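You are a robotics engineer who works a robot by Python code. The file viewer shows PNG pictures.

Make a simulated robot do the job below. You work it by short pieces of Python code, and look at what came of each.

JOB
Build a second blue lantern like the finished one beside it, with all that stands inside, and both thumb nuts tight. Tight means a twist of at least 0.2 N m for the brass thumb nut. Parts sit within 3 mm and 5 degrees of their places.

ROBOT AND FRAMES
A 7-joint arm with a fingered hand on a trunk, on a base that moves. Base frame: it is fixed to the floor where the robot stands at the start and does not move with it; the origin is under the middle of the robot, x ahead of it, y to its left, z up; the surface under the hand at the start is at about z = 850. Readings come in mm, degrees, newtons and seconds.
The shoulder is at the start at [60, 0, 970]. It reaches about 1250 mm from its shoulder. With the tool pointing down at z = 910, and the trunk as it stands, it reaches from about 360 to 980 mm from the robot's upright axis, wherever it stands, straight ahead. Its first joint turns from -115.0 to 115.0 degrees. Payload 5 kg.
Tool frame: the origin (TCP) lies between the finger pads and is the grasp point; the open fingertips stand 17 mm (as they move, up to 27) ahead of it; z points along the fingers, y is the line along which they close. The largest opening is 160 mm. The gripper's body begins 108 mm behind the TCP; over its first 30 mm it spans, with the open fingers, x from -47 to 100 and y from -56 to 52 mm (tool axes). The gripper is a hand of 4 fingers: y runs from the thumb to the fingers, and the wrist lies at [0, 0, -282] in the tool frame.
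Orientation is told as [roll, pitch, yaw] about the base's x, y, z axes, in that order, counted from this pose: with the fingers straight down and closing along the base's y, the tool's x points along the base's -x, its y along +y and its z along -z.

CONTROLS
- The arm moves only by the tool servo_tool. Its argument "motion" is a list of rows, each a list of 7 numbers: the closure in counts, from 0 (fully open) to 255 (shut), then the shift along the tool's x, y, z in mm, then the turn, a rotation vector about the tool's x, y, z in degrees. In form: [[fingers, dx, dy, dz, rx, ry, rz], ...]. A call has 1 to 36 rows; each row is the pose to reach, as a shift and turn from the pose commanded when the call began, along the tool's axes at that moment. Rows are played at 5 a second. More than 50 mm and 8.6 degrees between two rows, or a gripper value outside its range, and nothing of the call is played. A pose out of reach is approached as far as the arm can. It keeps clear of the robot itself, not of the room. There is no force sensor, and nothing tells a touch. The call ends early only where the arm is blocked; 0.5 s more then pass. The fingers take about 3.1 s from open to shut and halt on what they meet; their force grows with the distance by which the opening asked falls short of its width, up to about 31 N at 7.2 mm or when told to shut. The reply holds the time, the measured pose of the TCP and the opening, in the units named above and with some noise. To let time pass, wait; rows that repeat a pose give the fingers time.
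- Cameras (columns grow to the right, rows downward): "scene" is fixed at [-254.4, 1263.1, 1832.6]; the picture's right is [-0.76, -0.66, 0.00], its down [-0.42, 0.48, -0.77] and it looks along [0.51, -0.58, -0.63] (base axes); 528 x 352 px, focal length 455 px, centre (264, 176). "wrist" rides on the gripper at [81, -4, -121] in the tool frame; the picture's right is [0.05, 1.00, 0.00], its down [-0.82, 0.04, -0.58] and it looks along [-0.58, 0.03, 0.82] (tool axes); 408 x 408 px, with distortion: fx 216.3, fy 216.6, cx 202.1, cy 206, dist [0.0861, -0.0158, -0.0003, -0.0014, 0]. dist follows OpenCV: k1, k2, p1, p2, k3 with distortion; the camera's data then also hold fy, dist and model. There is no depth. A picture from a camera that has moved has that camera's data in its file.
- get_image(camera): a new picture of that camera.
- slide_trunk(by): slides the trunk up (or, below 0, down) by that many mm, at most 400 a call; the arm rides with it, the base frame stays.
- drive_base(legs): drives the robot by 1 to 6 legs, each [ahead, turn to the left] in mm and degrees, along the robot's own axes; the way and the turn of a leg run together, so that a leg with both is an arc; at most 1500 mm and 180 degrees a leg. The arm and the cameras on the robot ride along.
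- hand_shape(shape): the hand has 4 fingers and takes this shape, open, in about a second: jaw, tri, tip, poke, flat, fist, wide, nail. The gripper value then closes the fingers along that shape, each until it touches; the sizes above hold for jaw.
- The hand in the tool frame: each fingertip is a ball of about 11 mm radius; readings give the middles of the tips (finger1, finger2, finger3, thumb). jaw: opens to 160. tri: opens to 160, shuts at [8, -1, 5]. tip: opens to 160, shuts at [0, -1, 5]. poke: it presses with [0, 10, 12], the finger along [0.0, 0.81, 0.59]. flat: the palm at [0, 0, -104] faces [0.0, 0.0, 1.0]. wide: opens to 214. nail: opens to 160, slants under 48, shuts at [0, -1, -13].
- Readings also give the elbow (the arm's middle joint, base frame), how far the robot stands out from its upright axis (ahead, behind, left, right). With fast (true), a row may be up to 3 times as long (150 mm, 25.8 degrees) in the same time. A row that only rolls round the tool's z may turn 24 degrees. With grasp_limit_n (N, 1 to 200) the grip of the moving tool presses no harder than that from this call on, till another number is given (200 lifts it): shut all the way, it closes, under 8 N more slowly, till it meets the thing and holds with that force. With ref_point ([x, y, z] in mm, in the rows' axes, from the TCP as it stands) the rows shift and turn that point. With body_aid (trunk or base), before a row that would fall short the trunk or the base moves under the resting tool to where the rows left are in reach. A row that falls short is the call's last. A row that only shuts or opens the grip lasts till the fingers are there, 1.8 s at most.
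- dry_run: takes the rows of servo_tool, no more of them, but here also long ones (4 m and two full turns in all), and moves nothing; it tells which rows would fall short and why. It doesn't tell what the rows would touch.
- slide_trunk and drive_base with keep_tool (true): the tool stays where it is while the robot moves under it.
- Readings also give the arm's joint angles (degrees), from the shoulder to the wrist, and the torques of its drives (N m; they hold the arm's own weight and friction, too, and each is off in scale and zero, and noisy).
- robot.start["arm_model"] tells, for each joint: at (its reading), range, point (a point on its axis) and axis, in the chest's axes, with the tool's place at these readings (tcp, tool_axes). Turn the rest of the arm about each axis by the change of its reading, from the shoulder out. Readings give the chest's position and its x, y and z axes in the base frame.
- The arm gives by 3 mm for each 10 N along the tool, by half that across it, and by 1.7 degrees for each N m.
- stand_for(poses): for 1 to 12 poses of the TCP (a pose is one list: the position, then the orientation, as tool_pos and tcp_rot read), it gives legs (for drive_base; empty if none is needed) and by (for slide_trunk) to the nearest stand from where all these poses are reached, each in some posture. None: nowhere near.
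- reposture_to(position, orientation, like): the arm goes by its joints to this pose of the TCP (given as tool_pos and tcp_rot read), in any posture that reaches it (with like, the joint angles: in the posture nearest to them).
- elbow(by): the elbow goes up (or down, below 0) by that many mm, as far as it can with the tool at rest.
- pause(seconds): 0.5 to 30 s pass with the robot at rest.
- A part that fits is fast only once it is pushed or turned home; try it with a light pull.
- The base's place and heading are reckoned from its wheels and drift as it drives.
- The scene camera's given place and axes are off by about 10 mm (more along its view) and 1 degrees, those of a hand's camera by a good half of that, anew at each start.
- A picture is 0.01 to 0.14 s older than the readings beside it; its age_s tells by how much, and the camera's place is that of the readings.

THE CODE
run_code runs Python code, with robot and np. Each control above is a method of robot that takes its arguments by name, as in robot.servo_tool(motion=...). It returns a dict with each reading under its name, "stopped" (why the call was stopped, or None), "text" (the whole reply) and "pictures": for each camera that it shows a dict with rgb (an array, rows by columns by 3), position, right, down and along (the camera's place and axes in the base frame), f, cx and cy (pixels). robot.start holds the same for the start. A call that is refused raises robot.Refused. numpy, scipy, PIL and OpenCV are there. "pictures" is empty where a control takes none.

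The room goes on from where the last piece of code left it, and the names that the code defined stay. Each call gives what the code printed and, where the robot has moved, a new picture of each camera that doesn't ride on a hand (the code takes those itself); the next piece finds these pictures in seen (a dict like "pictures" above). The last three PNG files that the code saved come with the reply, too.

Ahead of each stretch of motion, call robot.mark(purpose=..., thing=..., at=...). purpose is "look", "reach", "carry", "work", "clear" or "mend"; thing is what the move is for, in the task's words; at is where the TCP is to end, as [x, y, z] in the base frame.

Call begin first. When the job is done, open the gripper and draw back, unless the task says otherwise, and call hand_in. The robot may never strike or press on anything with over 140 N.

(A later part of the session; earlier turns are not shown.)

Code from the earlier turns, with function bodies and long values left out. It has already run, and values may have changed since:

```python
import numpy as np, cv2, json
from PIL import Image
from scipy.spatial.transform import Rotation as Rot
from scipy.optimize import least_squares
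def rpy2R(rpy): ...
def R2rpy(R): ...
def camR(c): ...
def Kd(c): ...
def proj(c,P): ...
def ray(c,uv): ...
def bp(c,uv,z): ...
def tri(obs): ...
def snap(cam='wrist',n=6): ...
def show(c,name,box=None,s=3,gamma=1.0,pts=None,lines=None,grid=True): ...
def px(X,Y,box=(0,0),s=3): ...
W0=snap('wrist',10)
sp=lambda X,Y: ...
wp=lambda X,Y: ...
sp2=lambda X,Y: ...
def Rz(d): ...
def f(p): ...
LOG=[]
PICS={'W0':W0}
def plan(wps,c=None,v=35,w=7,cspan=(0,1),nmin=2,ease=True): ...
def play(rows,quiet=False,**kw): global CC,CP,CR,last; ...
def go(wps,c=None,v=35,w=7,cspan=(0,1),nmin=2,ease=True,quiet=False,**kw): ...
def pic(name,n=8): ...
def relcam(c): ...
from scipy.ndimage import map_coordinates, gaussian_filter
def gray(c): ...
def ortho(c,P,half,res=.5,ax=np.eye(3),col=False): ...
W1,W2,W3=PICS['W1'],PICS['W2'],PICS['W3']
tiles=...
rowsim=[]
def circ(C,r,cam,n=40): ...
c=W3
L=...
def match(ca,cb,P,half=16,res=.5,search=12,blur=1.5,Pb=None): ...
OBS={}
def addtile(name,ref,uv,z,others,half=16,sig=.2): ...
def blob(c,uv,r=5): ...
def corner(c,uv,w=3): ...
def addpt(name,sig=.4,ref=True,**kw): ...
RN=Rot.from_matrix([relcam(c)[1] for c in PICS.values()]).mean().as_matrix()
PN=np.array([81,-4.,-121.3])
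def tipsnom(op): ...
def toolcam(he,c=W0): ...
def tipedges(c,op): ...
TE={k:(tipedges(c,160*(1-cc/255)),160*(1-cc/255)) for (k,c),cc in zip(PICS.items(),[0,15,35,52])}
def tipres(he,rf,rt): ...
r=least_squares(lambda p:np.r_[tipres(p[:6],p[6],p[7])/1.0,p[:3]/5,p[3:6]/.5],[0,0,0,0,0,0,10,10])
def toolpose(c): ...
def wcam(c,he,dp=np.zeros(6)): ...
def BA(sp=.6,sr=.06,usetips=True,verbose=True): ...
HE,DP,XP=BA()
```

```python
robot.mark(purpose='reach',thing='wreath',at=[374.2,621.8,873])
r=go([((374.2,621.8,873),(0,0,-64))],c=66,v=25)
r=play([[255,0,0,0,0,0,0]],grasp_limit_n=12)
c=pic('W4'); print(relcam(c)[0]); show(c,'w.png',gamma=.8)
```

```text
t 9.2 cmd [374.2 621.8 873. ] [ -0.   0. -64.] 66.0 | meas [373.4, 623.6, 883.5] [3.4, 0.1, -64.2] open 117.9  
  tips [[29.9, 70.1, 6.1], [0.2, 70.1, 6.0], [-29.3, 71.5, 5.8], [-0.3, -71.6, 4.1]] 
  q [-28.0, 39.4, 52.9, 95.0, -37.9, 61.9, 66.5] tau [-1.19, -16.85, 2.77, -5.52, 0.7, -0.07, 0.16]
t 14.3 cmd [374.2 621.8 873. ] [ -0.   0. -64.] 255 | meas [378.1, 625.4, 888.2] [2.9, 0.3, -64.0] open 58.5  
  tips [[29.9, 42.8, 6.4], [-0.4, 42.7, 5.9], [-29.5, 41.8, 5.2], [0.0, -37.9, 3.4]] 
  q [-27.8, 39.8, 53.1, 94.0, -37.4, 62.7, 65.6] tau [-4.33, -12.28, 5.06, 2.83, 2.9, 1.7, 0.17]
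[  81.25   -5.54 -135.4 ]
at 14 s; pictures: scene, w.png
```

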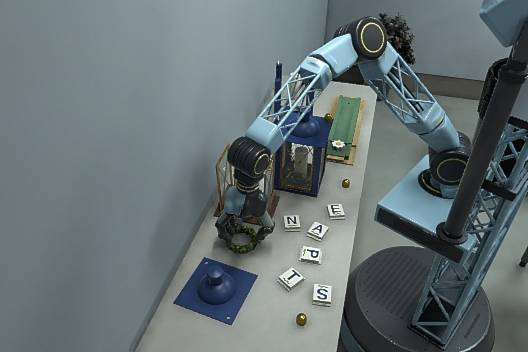

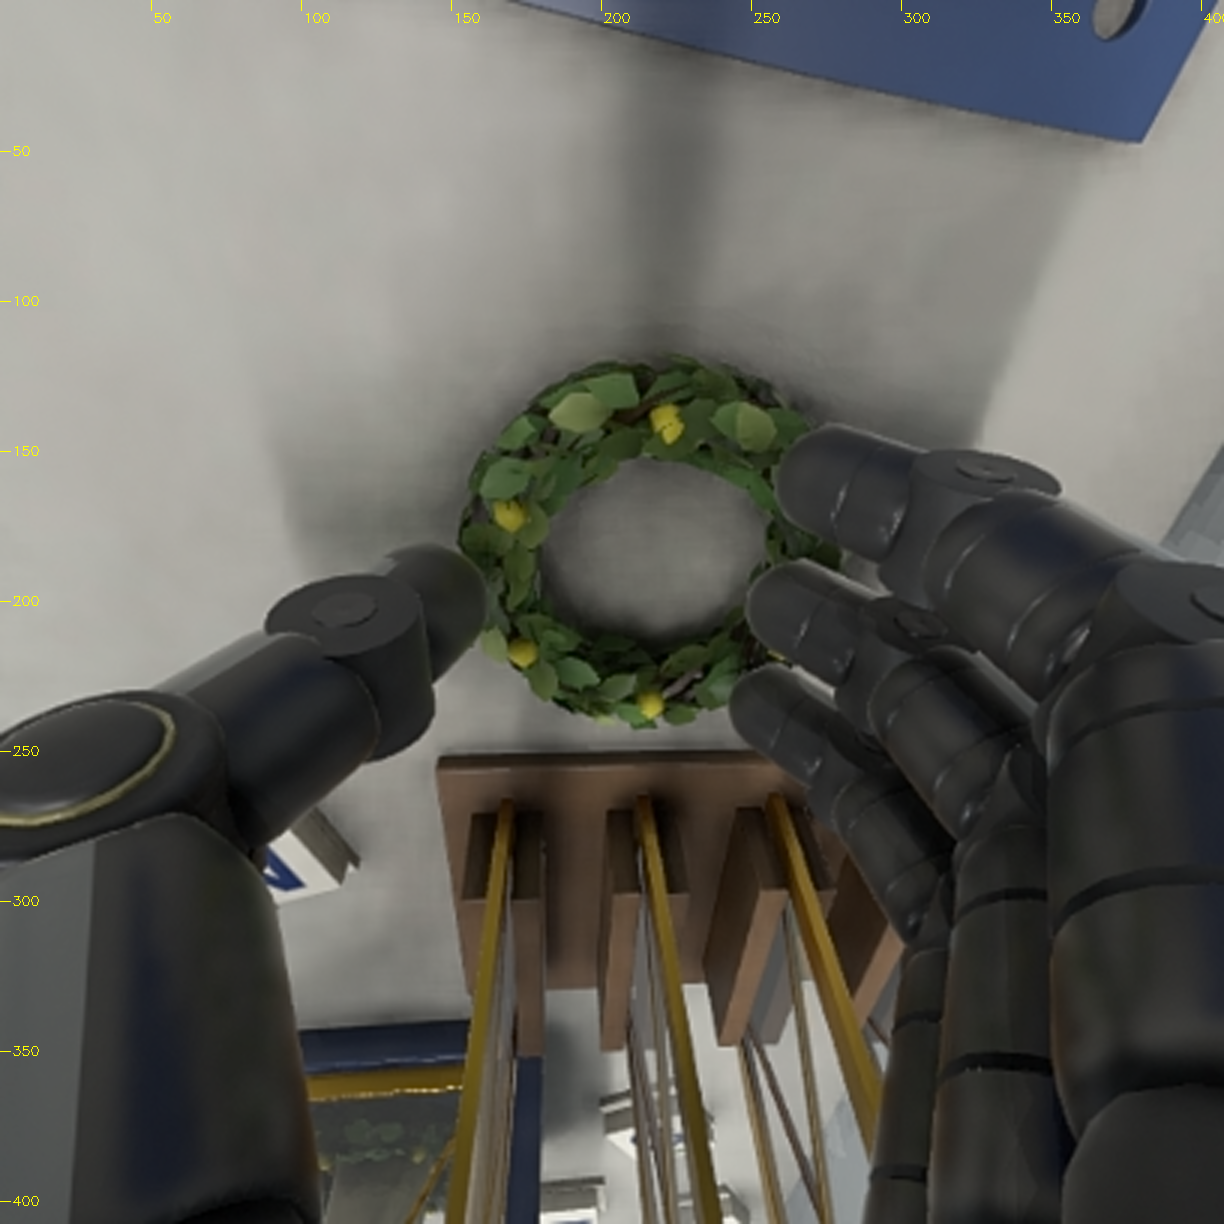

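```python
for l in LOG[-3:]: print(l[3]['text'],'\n')
S3=snap('scene',8); show(S3,'s.png',(190,0,420,280),5,.8)
AM=robot.start['arm_model']
def fk(q,chest=(-0.8,0,970.3)):
    T=np.eye(4); pts=[];axs=[]
    for i in range(7):
        p=np.array(AM['point'][i]);a=np.array(AM['axis'][i]);a=a/np.linalg.norm(a)
        pts.append(T[:3,:3]@p+T[:3,3]+chest);axs.append(T[:3,:3]@a)
        R=Rot.from_rotvec(a*(q[i]-AM['at'][i]),degrees=True).as_matrix();M=np.eye(4);M[:3,:3]=R;M[:3,3]=p-R@p;T=T@M
    return np.array(pts),np.array(axs),T[:3,:3]@AM['tcp']+T[:3,3]+chest,T[:3,:3]@np.array(AM['tool_axes']).T
for l in LOG[-3:]:
    p,a,t,R=fk(l[3]['joint angles']); print(p[[1,3,4,5]],t,R2rpy(R))
c=wcam(PICS['W4'],HE); print(c['TP'],R2rpy(c['TR']))
print(bp(c,[px(510,516),px(522,653),px(651,706),px(666,423)],871.5), bp(c,px(438,758),855.6))
show(c,'w.png',pts=[XP[k] for k in ['b0','b1','b2','b3','b4','rackc1','lb1','lb2']],gamma=.8)
```

```text
time: 7.2
tool_pos: [373.3, 620.6, 975.1]
tcp_rot: [-0.1, 0.1, -64.1]
opening: 127.4
shape: jaw
fingertips: [[30.3, 73.9, 6.1], [-0.1, 74.1, 7.3], [-29.9, 73.8, 6.8], [0.3, -76.1, 4.0]]
joint angles: [-26.3, 36.1, 56.0, 87.8, -30.7, 72.6, 60.6]
joint torques: [-2.22, -31.67, 11.75, -15.34, 0.12, 0.0, 0.0]
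elbow: [325.5, 172.3, 1357.7]
joints allow a turn about the tool's z of: [0.0, -260.0]
trunk travel left (down, up): [-325.0, 665.0]
robot x, y, heading: [2.3, 1.4, -0.2]
stands out: [476.0, 310.0, 719.0, 350.0]
chest position: [-1.0, 0.1, 970.4]
chest axes: [[1.0, 0.0, 0.0], [0.0, 1.0, -0.0002], [0.0, 0.0002, 1.0]] 

time: 9.2
tool_pos: [373.4, 623.6, 883.5]
tcp_rot: [3.4, 0.1, -64.2]
opening: 117.9
shape: jaw
fingertips: [[29.9, 70.1, 6.1], [0.2, 70.1, 6.0], [-29.3, 71.5, 5.8], [-0.3, -71.6, 4.1]]
joint angles: [-28.0, 39.4, 52.9, 95.0, -37.9, 61.9, 66.5]
joint torques: [-1.19, -16.85, 2.77, -5.52, 0.7, -0.07, 0.16]
elbow: [341.2, 188.5, 1336.8]
joints allow a turn about the tool's z of: [0.0, -260.0]
trunk travel left (down, up): [-325.0, 665.0]
robot x, y, heading: [2.2, 1.4, -0.2]
stands out: [474.0, 310.0, 718.0, 350.0]
chest position: [0.1, 0.3, 969.6]
chest axes: [[1.0, 0.0002, 0.0009], [-0.0002, 1.0, 0.0011], [-0.0009, -0.0011, 1.0]] 

time: 14.3
tool_pos: [378.1, 625.4, 888.2]
tcp_rot: [2.9, 0.3, -64.0]
opening: 58.5
shape: jaw
fingertips: [[29.9, 42.8, 6.4], [-0.4, 42.7, 5.9], [-29.5, 41.8, 5.2], [0.0, -37.9, 3.4]]
joint angles: [-27.8, 39.8, 53.1, 94.0, -37.4, 62.7, 65.6]
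joint torques: [-4.33, -12.28, 5.06, 2.83, 2.9, 1.7, 0.17]
elbow: [343.6, 189.7, 1334.2]
joints allow a turn about the tool's z of: [0.0, -260.0]
trunk travel left (down, up): [-325.0, 665.0]
robot x, y, heading: [2.3, 1.4, -0.2]
stands out: [470.0, 310.0, 720.0, 350.0]
chest position: [0.6, 0.3, 969.6]
chest axes: [[1.0, 0.0, 0.0005], [0.0, 1.0, 0.001], [-0.0005, -0.001, 1.0]] 

[[  59.09   -0.1   970.4 ]
 [ 324.35  171.02 1359.57]
 [ 355.64  321.17 1350.99]
 [ 373.82  619.69 1257.58]] [373.51 620.01 975.88] [ -0.03   0.09 -64.1 ]
[[  59.09   -0.1   970.4 ]
 [ 340.42  188.58 1339.66]
 [ 362.93  336.59 1305.28]
 [ 359.23  616.58 1164.7 ]] [373.89 624.09 883.48] [  3.35   0.07 -64.17]
[[  59.09   -0.1   970.4 ]
 [ 343.23  188.83 1337.38]
 [ 367.07  337.06 1304.87]
 [ 365.68  618.89 1167.98]] [377.54 625.96 886.62] [  2.8    0.24 -64.08]
[378.02 624.79 886.97] [  2.97   0.36 -63.99]
[[351.53 629.59 871.5 ]
 [369.65 595.57 871.5 ]
 [409.16 594.2  871.5 ]
 [371.72 663.37 871.5 ]] [367.54 533.81 855.6 ]
at 14 s; pictures: s.png, w.png
```

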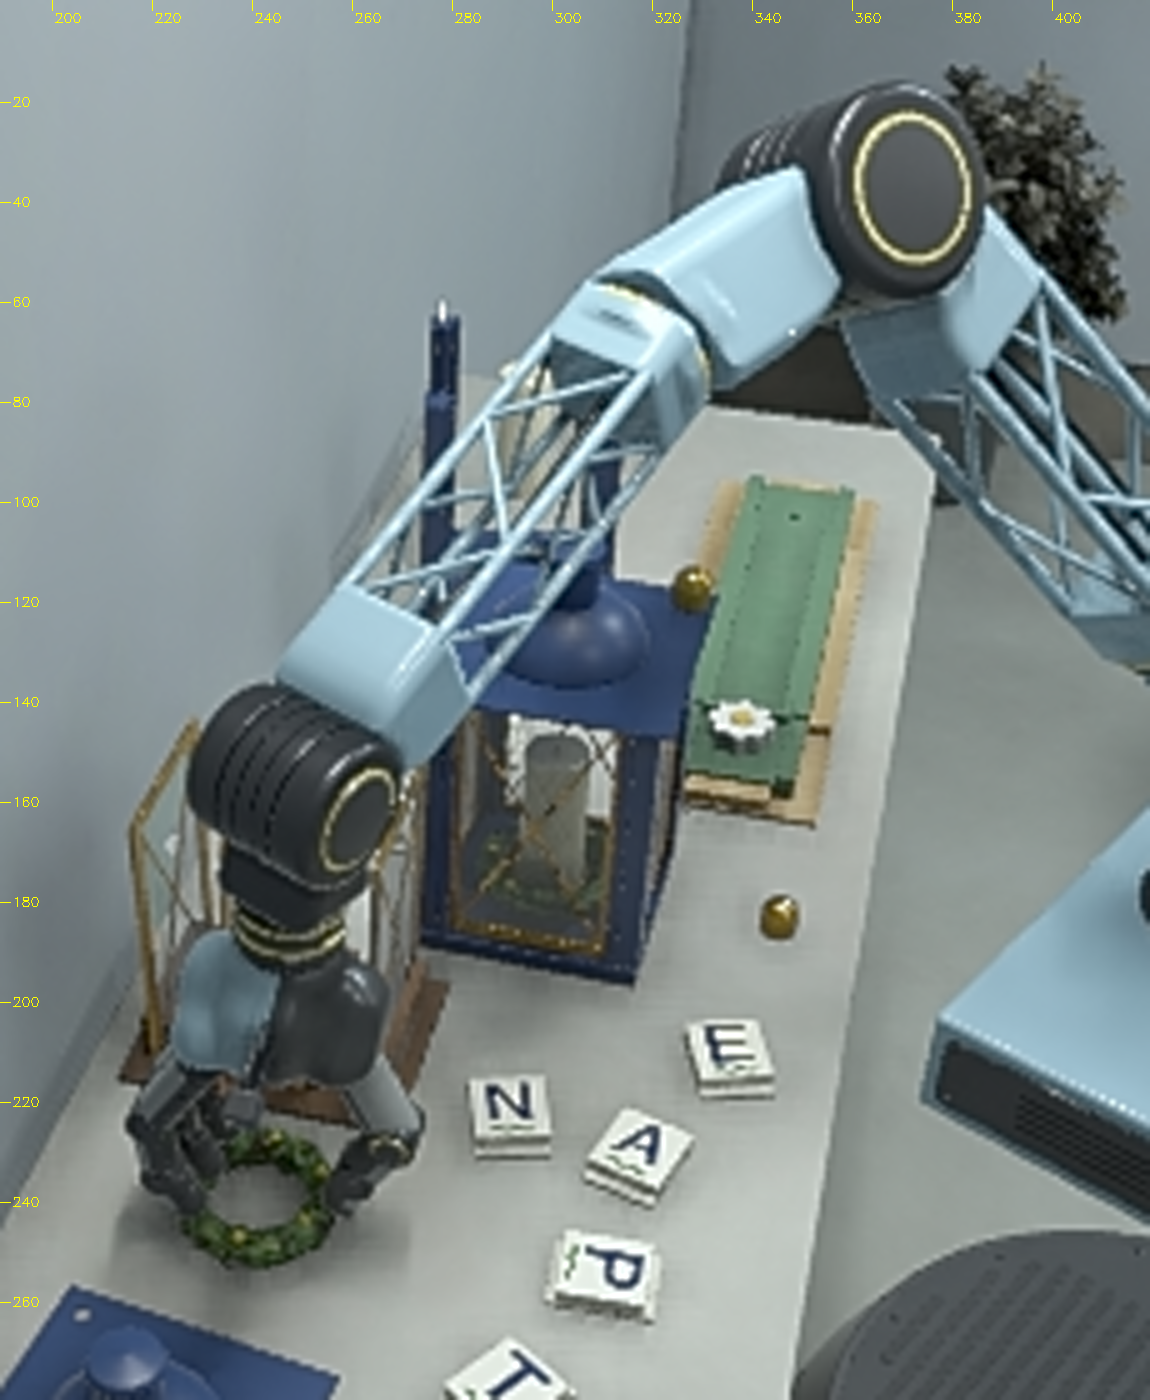

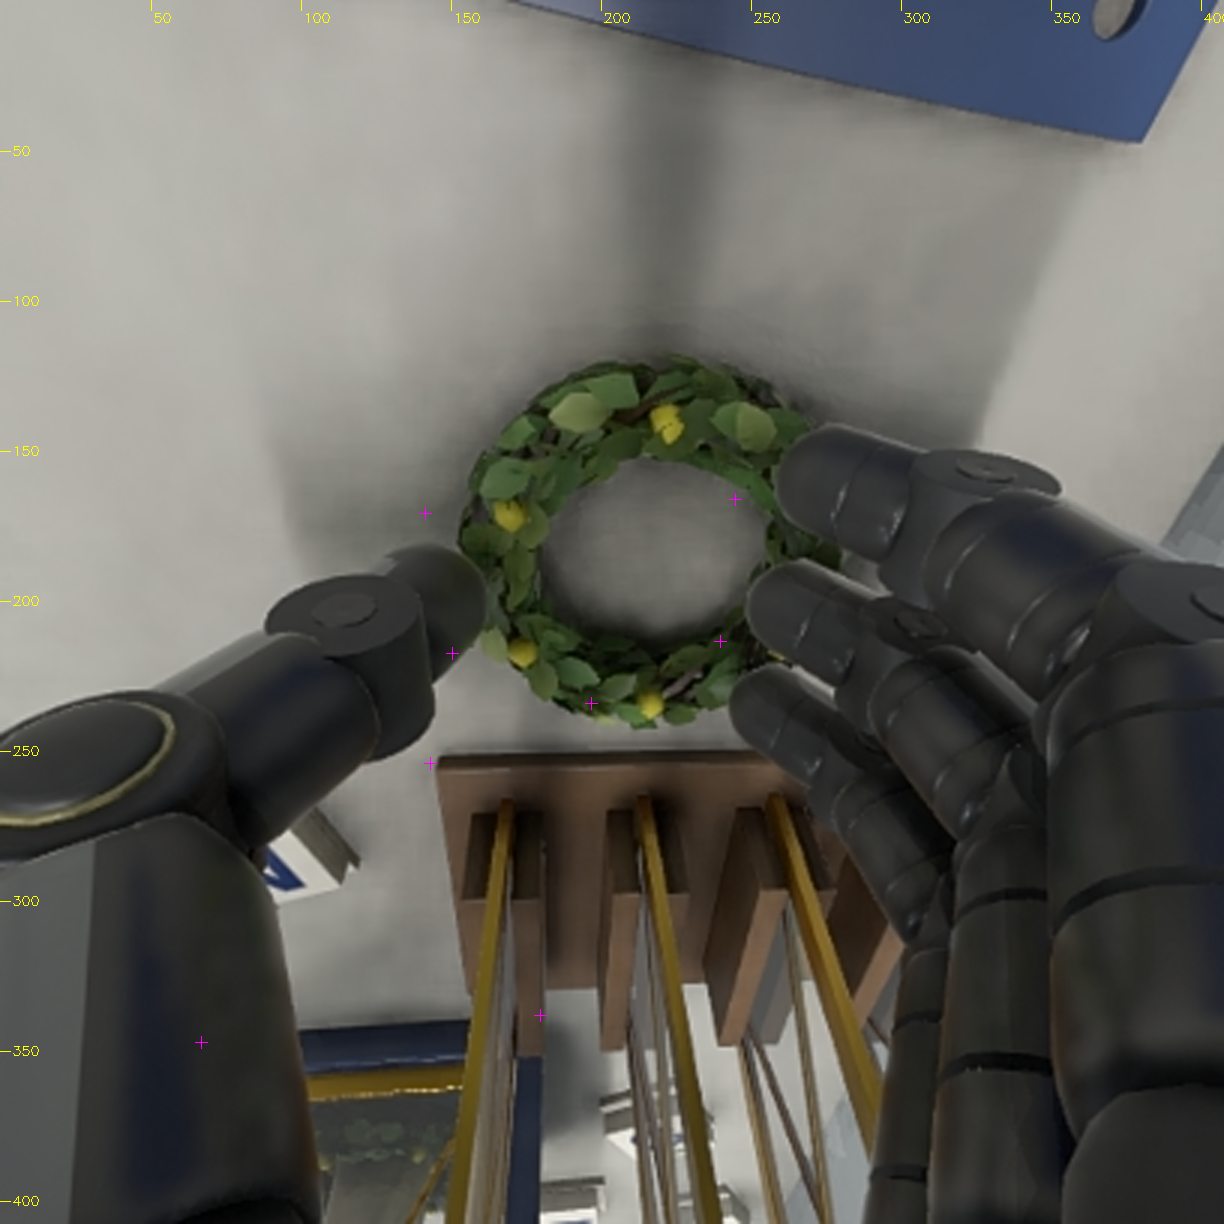

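```python
robot.mark(purpose='mend',thing='wreath',at=[390,628,903])
CC=162
rows=plan([((375,622,896),(0,0,-64)),((390,627.5,905),(0,0,-64))],c=48,v=10,cspan=(.3,.9))
for row in rows:
    if row[0]==162: row[0]=160
print(np.array(rows)[:,:4])
r=play(rows)
c=pic('W5'); print(relcam(c)[0]); c=wcam(c,HE)
show(c,'w.png',pts=[XP[k] for k in ['rackc1','lb1','lb2']],gamma=.8)
```

```text
[[160.    -0.     0.    -2.12]
 [160.    -0.02   0.07  -8.45]
 [138.    -0.08   0.35 -16.87]
 [110.    -0.28   1.71 -25.07]
 [ 83.    -0.99   8.69 -29.58]
 [ 56.    -1.6   14.66 -31.52]
 [ 48.    -1.8   16.7  -32.  ]]
t 16.3 cmd [390.  627.5 905. ] [ -0.   0. -64.] 48.0 | meas [390.9, 628.1, 906.0] [0.0, 0.0, -64.1] open 95.8  
  tips [[29.8, 58.4, 7.4], [-0.5, 59.7, 7.0], [-29.6, 58.7, 6.5], [0.1, -59.4, 3.9]] 
  q [-26.9, 41.1, 54.5, 89.6, -35.3, 67.8, 62.4] tau [-2.64, -34.21, 12.63, -13.17, -0.07, -0.09, 0.2]
[  80.44   -3.35 -122.92]
at 17 s; pictures: scene, w.png
```

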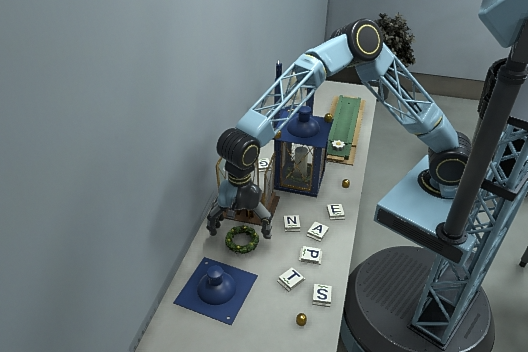

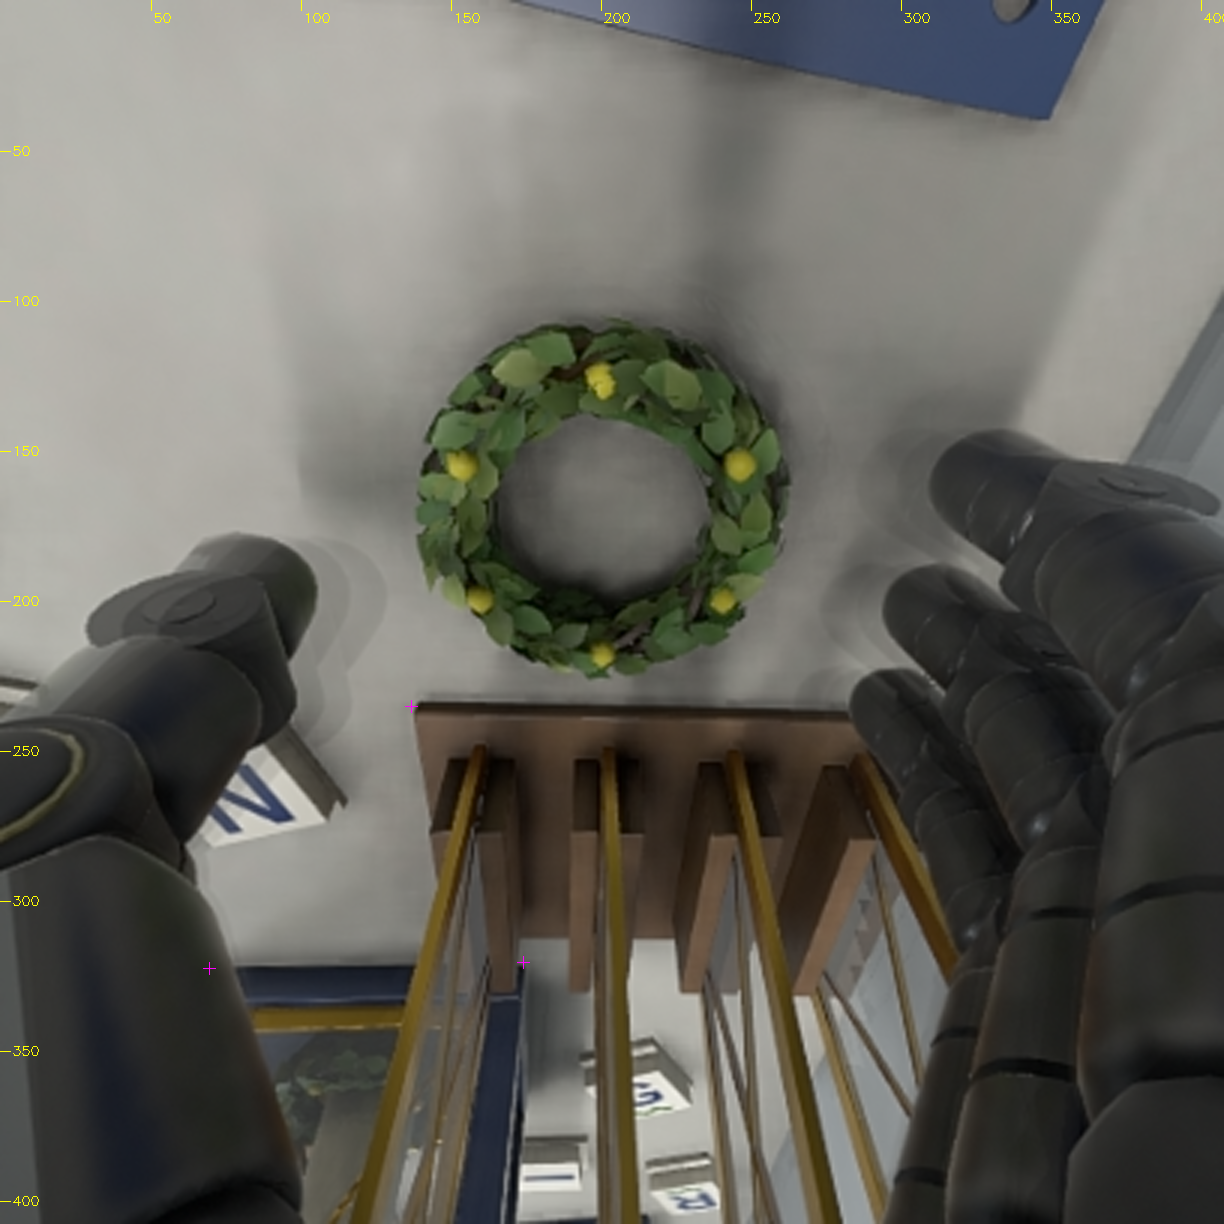

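```python
c=wcam(PICS['W5'],HE)
B=bp(c,[blob(c,px(*q),7) for q in [(461,466),(480,600),(602,655),(722,601),(740,465),(599,380)]],871.5); print(B,B.mean(0))
wc=B.mean(0)
robot.mark(purpose='reach',thing='wreath',at=[float(wc[0]),float(wc[1]),873])
r=go([((wc[0],wc[1],873),(0,0,-64))],v=9)
c=pic('W6',4); c=wcam(c,HE); print(c['TP'],R2rpy(c['TR']))
show(c,'w.png',pts=B,gamma=.8)
```

```text
[[349.89 627.59 871.5 ]
 [368.44 592.75 871.5 ]
 [408.19 591.91 871.5 ]
 [428.93 625.39 871.5 ]
 [409.97 660.38 871.5 ]
 [370.39 661.89 871.5 ]] [389.3  626.65 871.5 ]
t 18.5 cmd [389.3  626.65 873.  ] [ -0.   0. -64.] 48.0 | meas [389.3, 627.8, 873.2] [0.0, 0.0, -64.0] open 130.9  
  tips [[30.2, 76.0, 7.3], [0.1, 75.4, 7.9], [-29.7, 74.7, 7.0], [-0.6, -77.4, 4.9]] 
  q [-27.3, 42.8, 53.6, 91.5, -37.1, 65.0, 63.9] tau [-1.95, -34.98, 12.87, -13.78, -0.08, 0.04, 0.15]
[389.93 627.64 873.69] [  0.07   0.01 -64.  ]
at 18 s; pictures: scene, w.png
```

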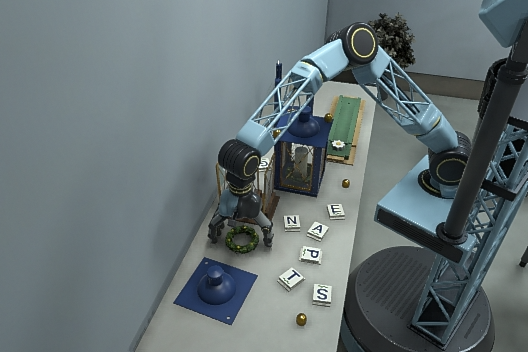

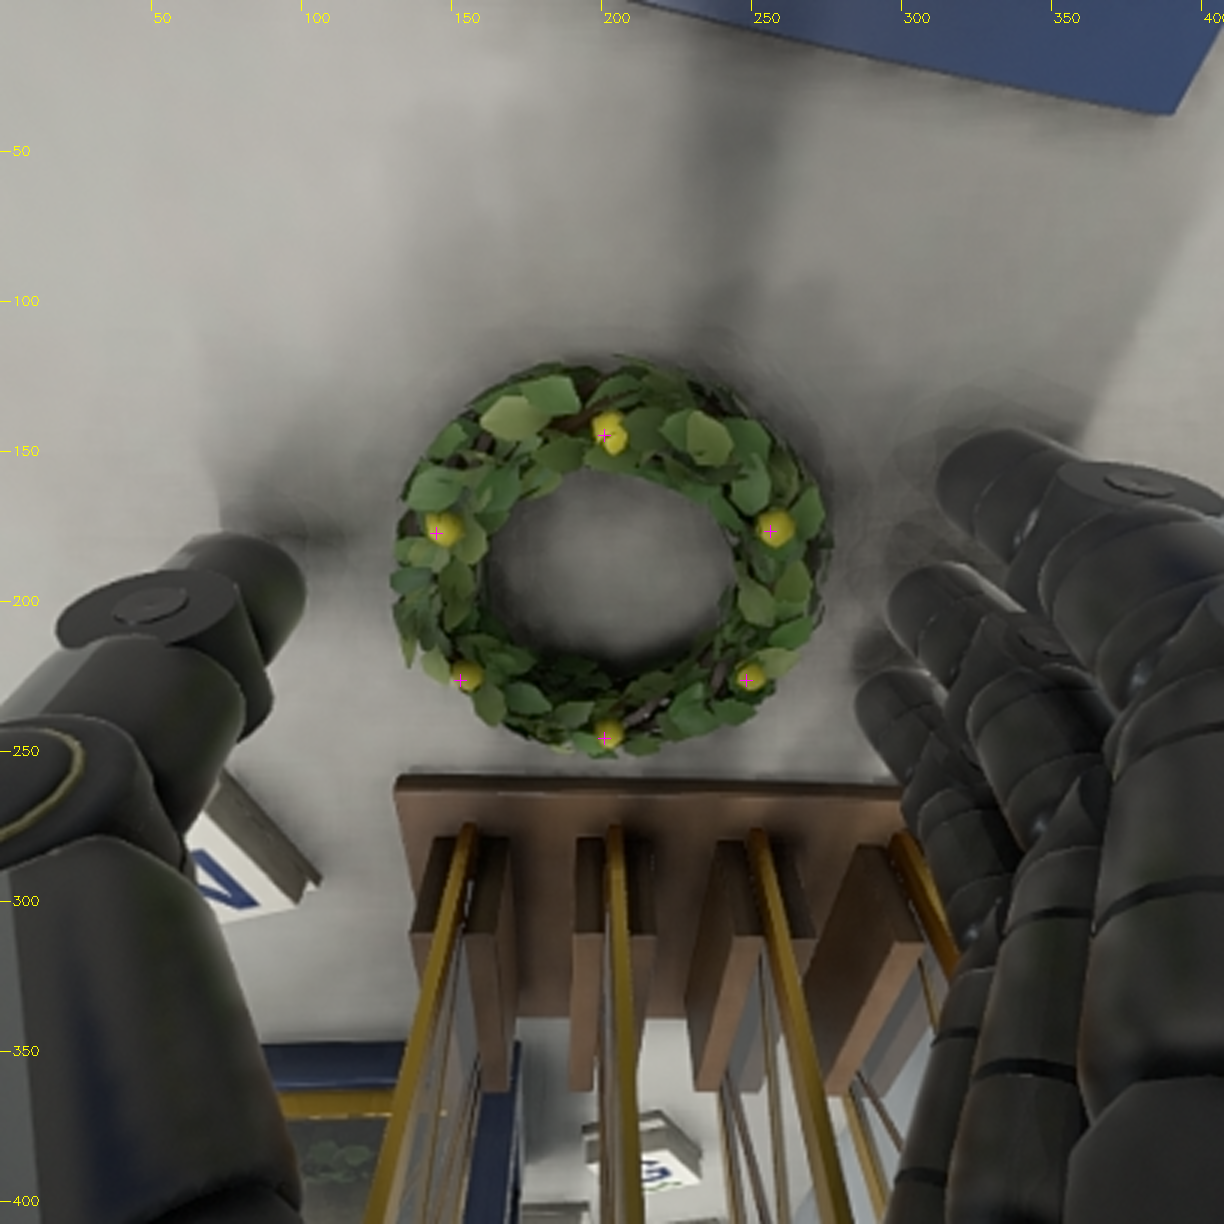

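```python
r=play([[255,0,0,2,0,0,0],[255,0,0,2,0,0,0]],grasp_limit_n=12)
c=pic('W7',4); c=wcam(c,HE); print(c['TP'],R2rpy(c['TR']))
show(c,'w.png',pts=B,gamma=.8)
```

```text
t 19.3 cmd [389.3  626.65 871.  ] [ -0.   0. -64.] 255 | meas [389.5, 627.2, 872.0] [0.1, 0.0, -64.1] open 119.7  
  tips [[30.3, 69.0, 6.8], [0.4, 67.8, 7.2], [-29.2, 68.8, 6.8], [0.3, -72.2, 4.5]] 
  q [-27.4, 42.8, 53.5, 91.6, -37.2, 64.8, 64.0] tau [-2.46, -34.48, 12.86, -13.85, 0.07, 0.11, 0.25]
[388.5  626.84 870.16] [  0.07   0.01 -64.04]
at 20 s; pictures: scene, w.png
```

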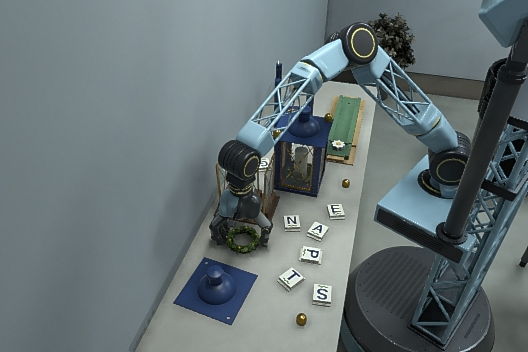

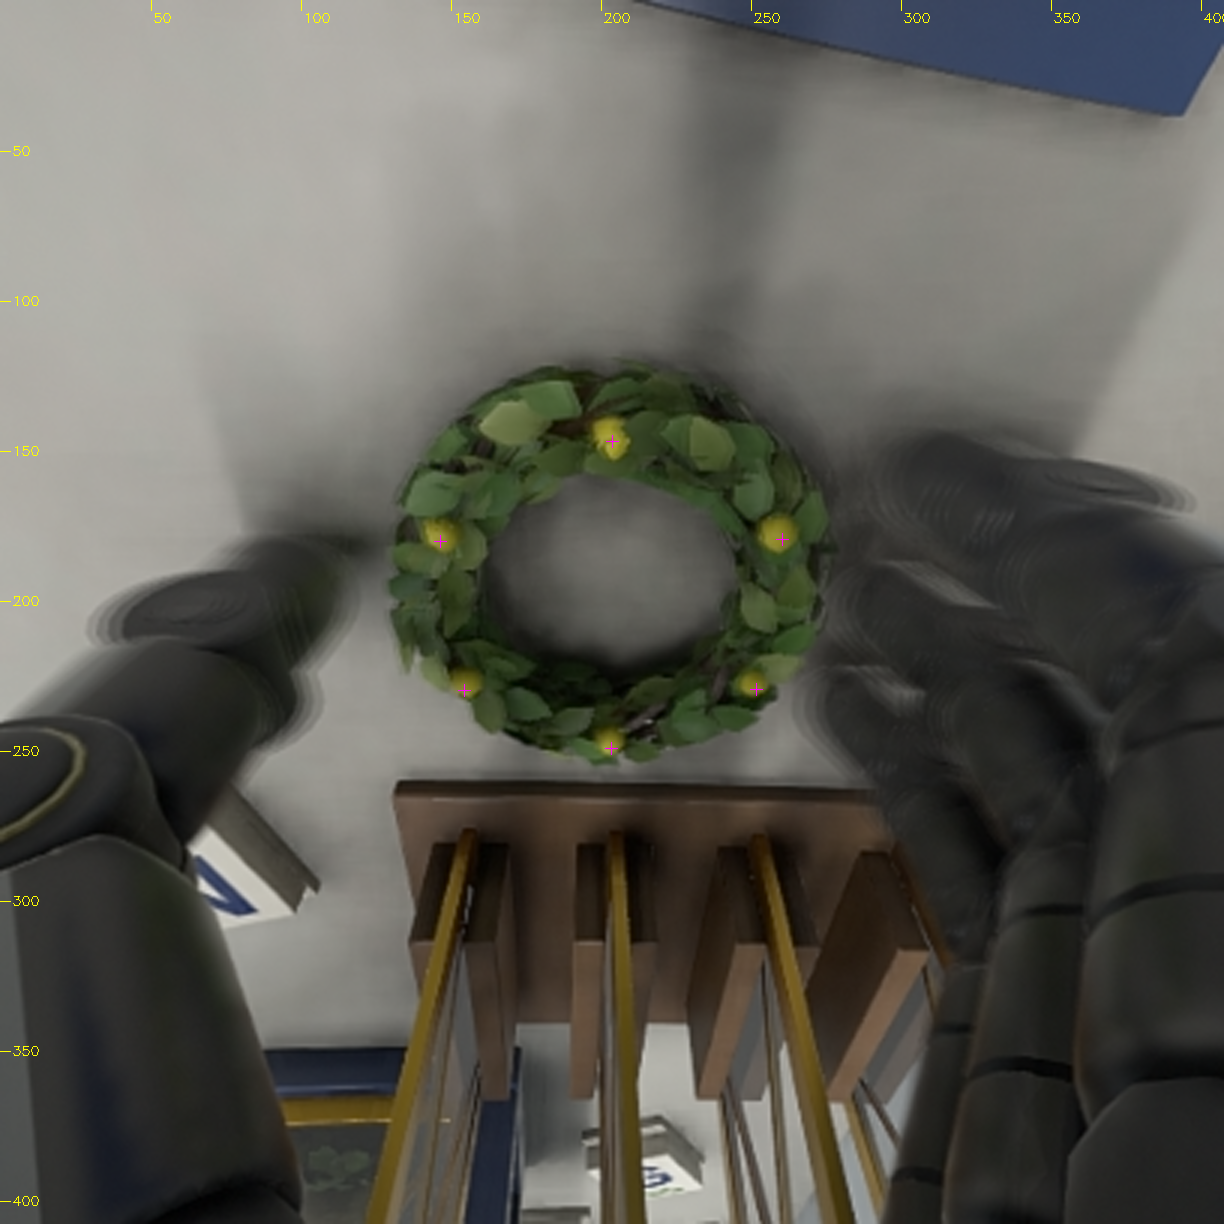

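```python
c=pic('W7',6); c=wcam(c,HE); print(c['TP'],R2rpy(c['TR']))
show(c,'w.png',pts=B,gamma=.8)
```

```text
[388.57 626.82 870.18] [  0.07   0.02 -64.04]
at 20 s; pictures: w.png
```

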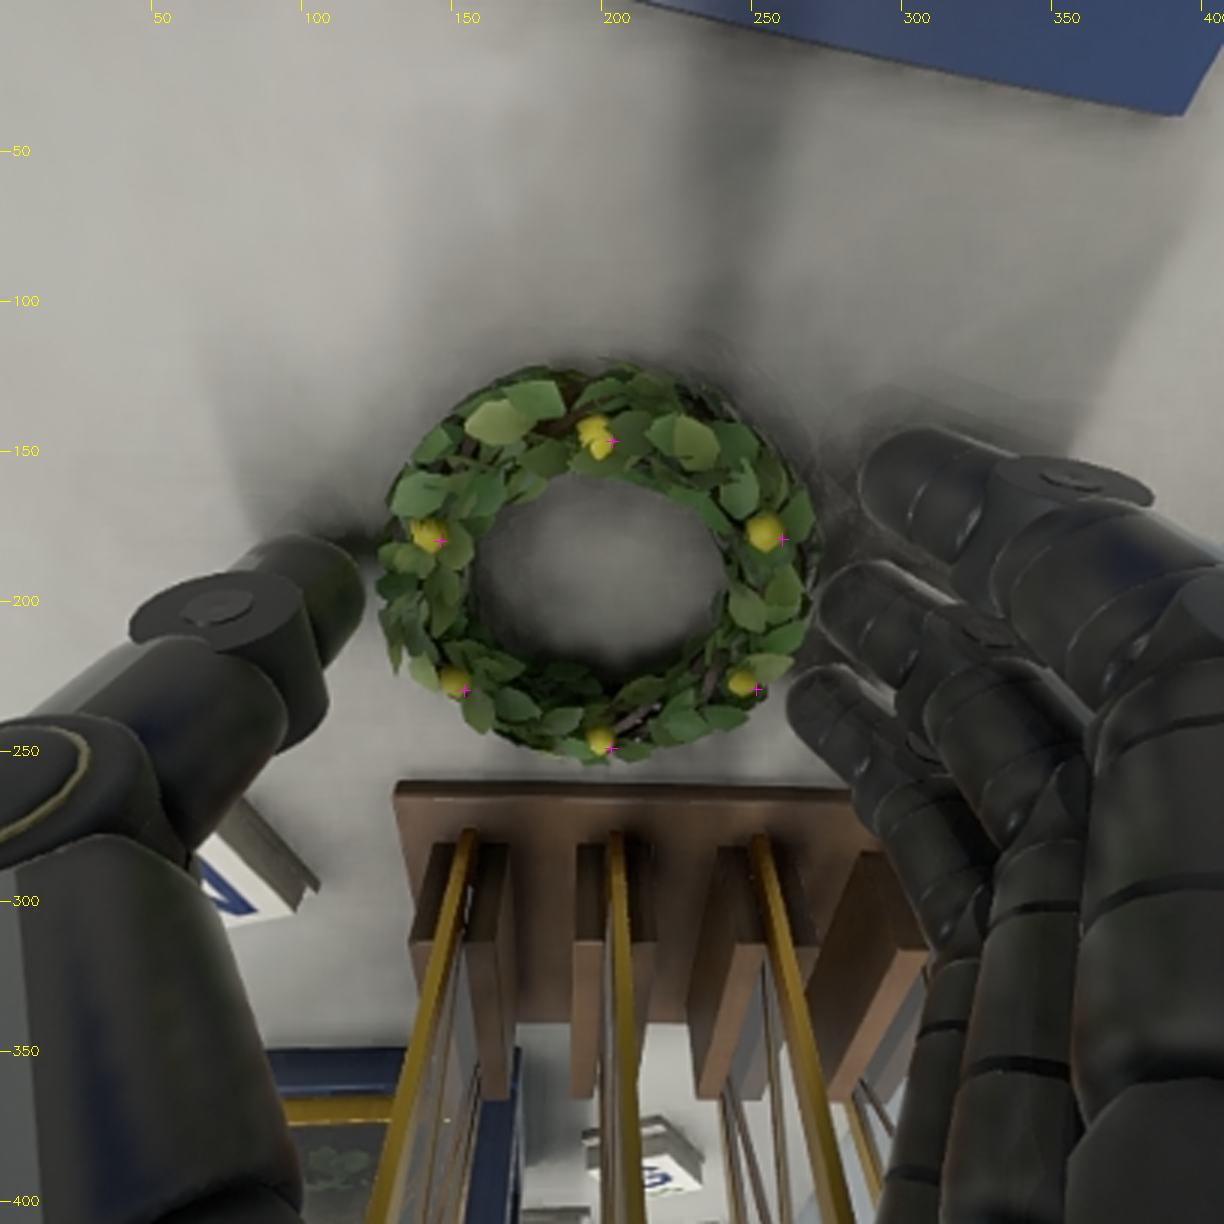

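```python
r=robot.pause(seconds=0.5); print(r['text'])
c=pic('W7',6); c=wcam(c,HE); print(c['TP'],R2rpy(c['TR']))
show(c,'w.png',(60,90,340,290),4,pts=B,gamma=.8)
```

```text
time: 20.7
tool_pos: [389.5, 627.1, 872.0]
tcp_rot: [0.0, 0.0, -64.1]
opening: 90.0
shape: jaw
fingertips: [[30.3, 51.2, 7.0], [0.1, 58.5, 6.1], [-29.3, 48.4, 5.8], [-0.1, -64.1, 4.9]]
joint angles: [-27.4, 42.8, 53.5, 91.6, -37.2, 64.8, 64.0]
joint torques: [-2.3, -34.46, 13.35, -13.81, 0.01, 0.09, 0.18]
elbow: [361.5, 196.1, 1318.9]
trunk travel left (down, up): [-325.0, 665.0]
robot x, y, heading: [2.3, 1.4, -0.2]
stands out: [485.0, 310.0, 726.0, 350.0]
chest position: [-0.5, 0.6, 969.5]
chest axes: [[1.0, 0.0, -0.0001], [0.0, 1.0, -0.0003], [0.0001, 0.0003, 1.0]]
[388.55 626.8  870.19] [  0.05   0.01 -64.04]
at 21 s; pictures: scene, w.png
```

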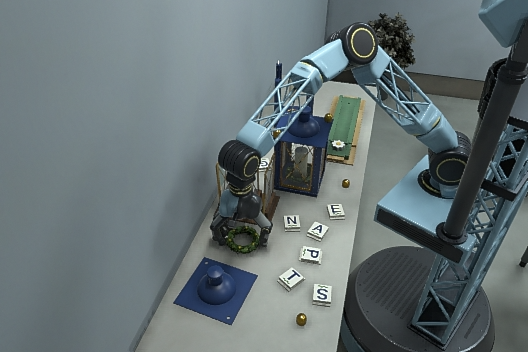

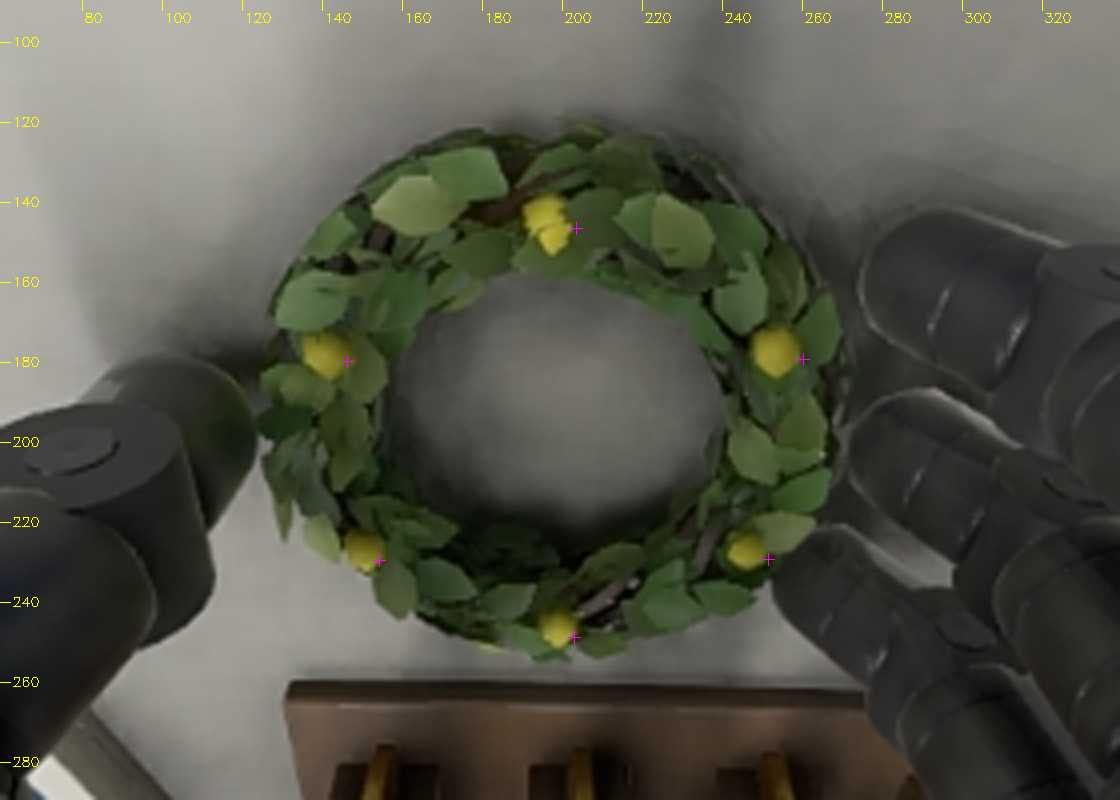

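```python
robot.mark(purpose='carry',thing='wreath',at=[699,-4,881])
r=go([((389.3,626.65,1085),(0,0,-63))],v=28)
c=pic('W8',6); tc=toolcam(HE,c)
Bt=bp(tc,[blob(c,px(*q,(60,90),4),8) for q in [(326,355),(364,550),(557,627),(745,551),(776,351),(547,220)]],-0.5); print(Bt,Bt.mean(0),np.linalg.norm(Bt-Bt.mean(0),axis=1))
show(c,'w.png',gamma=.8)
```

```text
t 23.1 cmd [ 389.3   626.65 1085.  ] [ -0.   0. -63.] 255.0 | meas [388.5, 627.7, 1085.0] [-0.3, 0.0, -63.1] open 85.1  
  tips [[30.2, 48.1, 6.5], [0.6, 56.0, 7.5], [-30.4, 43.6, 5.7], [0.2, -60.7, 4.3]] 
  q [-26.9, 35.1, 59.3, 75.3, -29.6, 85.7, 56.5] tau [-3.09, -31.74, 11.41, -15.54, 0.2, 0.13, 0.12]
[[ 17.98 -38.27  -0.5 ]
 [-21.7  -34.    -0.5 ]
 [-37.43   1.95  -0.5 ]
 [-13.73  33.52  -0.5 ]
 [ 25.01  29.21  -0.5 ]
 [ 41.56  -6.44  -0.5 ]] [ 1.95 -2.34 -0.5 ] [39.34 39.52 39.61 39.13 39.08 39.82]
at 23 s; pictures: scene, w.png
```

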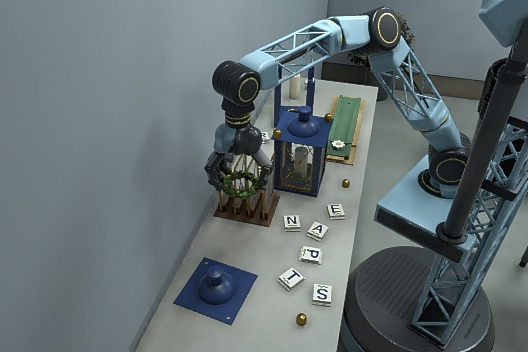

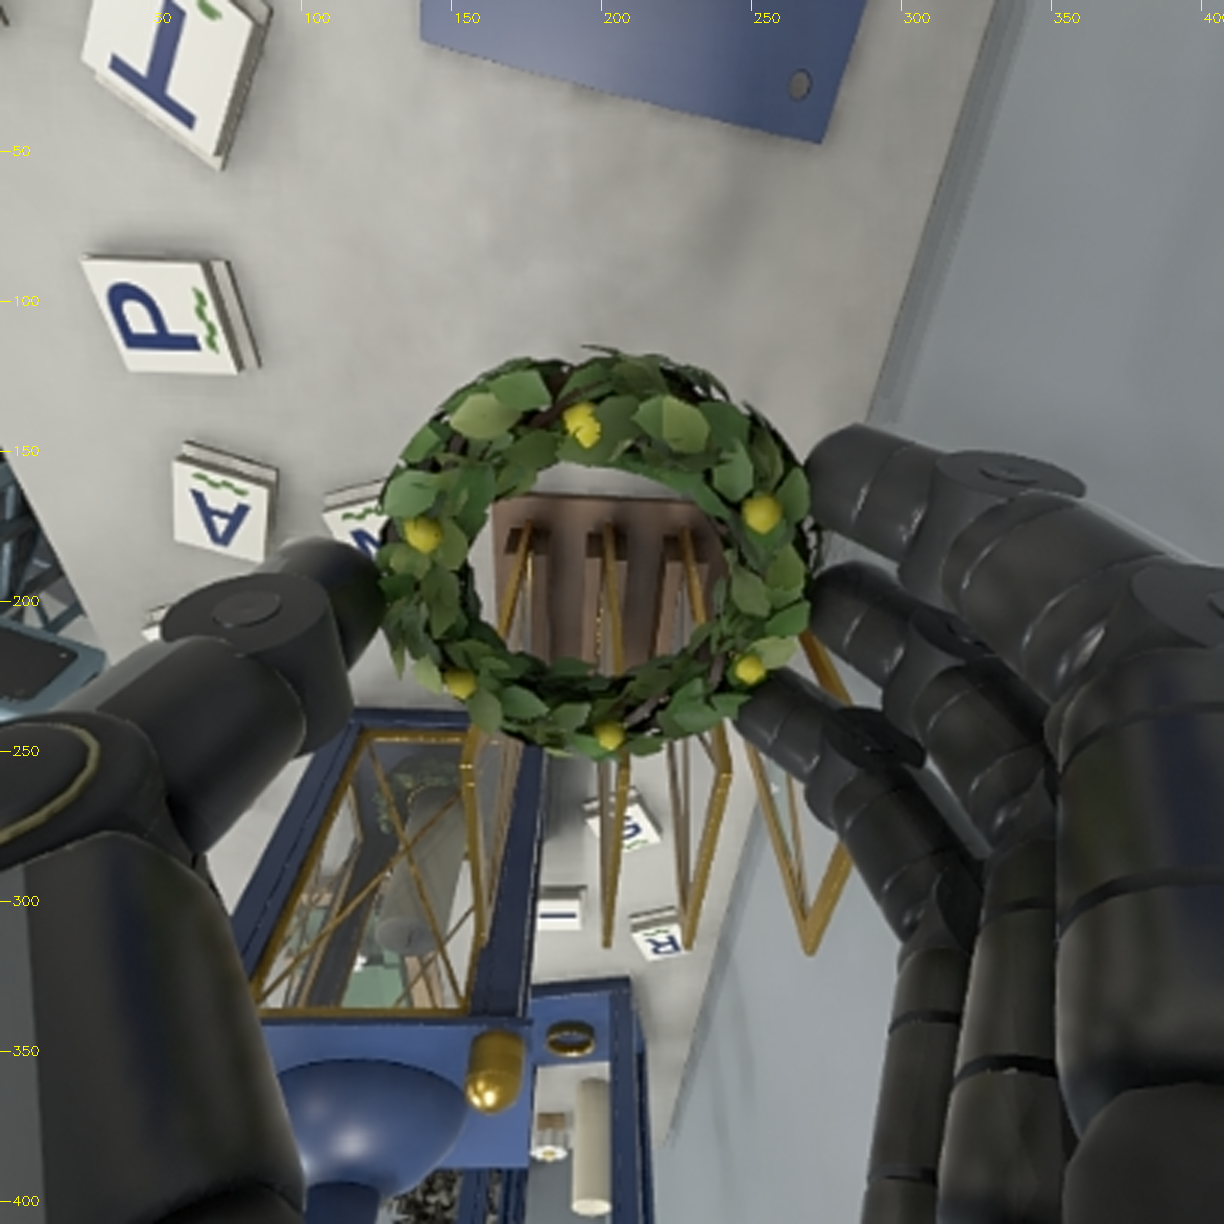

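```python
r=go([((420,570,1155),(0,0,-61)),((560,290,1172),(0,0,-56)),((670,55,1160),(0,0,-52.5)),((698.7,-4,1135),(0,0,-51.8))],v=42)
c=pic('W9',8); print(relcam(c)[0])
FR=np.array([698.7,-4.1,38.2,1057.,851.5])
def FP(x,y,z,fr=None):
    fr=FR if fr is None else fr
    return np.array([fr[0],fr[1],0])+Rz(fr[2])@np.array([x,y,z])
def framelines(fr=None):
    fr=FR if fr is None else fr
    L=[];H=fr[3]
    for sx in (1,-1):
        for sy in (1,-1):
            L.append([FP(sx*x,sy*y,H,fr) for x,y in [(75,75),(61,75),(61,61),(75,61),(75,75)]])
            L.append([FP(sx*75,sy*75,z,fr) for z in (fr[4],H)])
    L.append([FP(x,y,fr[4]+10,fr) for x,y in [(75,75),(-75,75),(-75,-75),(75,-75),(75,75)]])
    L.append([FP(25*np.cos(t),25*np.sin(t),872,fr) for t in np.linspace(0,2*np.pi,25)])
    return L
show(wcam(c,HE),'w.png',gamma=.7,lines=framelines())
```

```text
t 27.7 cmd [ 698.7   -4.  1135. ] [ -0.    0.  -51.8] 255.0 | meas [700.5, -4.3, 1134.6] [0.2, -0.1, -52.1] open 85.0  
  tips [[30.2, 48.1, 6.5], [0.4, 54.9, 7.1], [-30.4, 43.6, 5.7], [0.2, -60.7, 4.3]] 
  q [26.8, 18.2, 35.1, 82.3, -10.4, 82.5, -29.7] tau [-3.17, -26.29, 5.86, -17.16, 0.02, -0.01, 0.17]
[  78.14   -3.41 -119.7 ]
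at 28 s; pictures: scene, w.png
```

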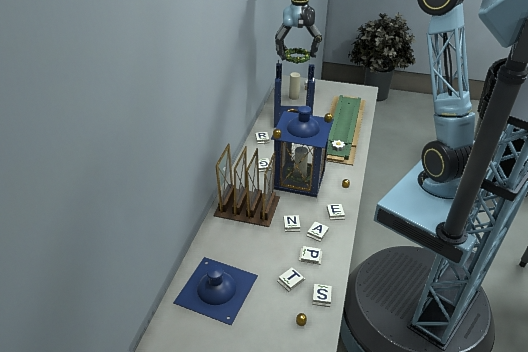

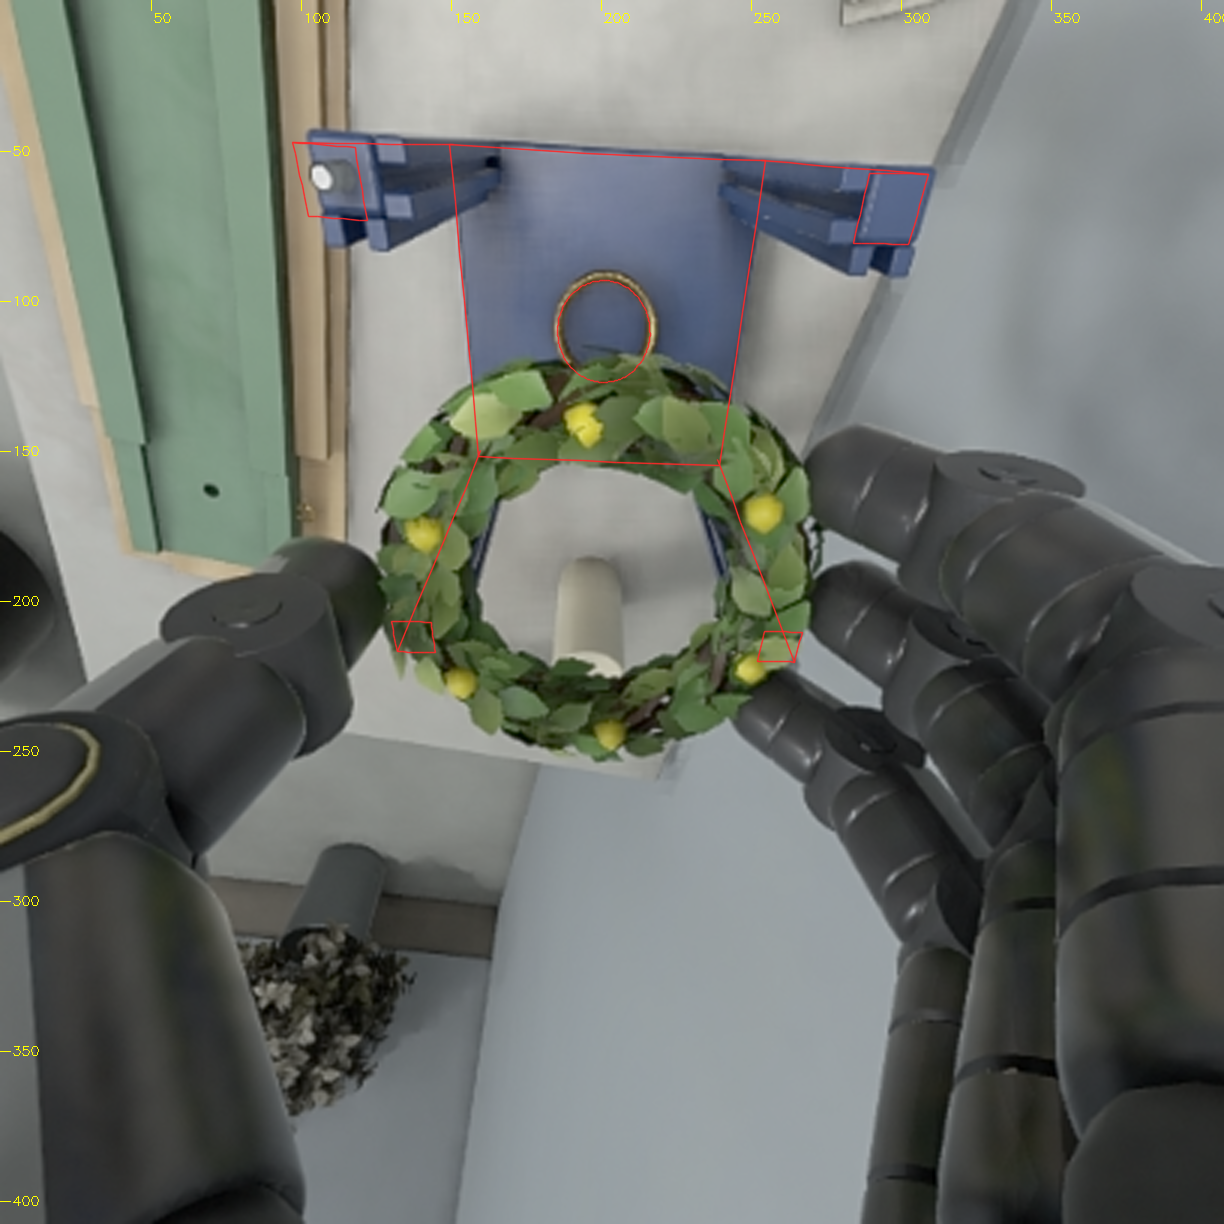

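```python
c=PICS['W9']
show(c,'w.png',(95,35,175,95),14,.7); show(c,'w2.png',(235,45,320,100),14,.7); show(c,'w3.png',(165,75,240,135),14,.7)
```

```text
at 28 s; pictures: w.png, w2.png, w3.png
```

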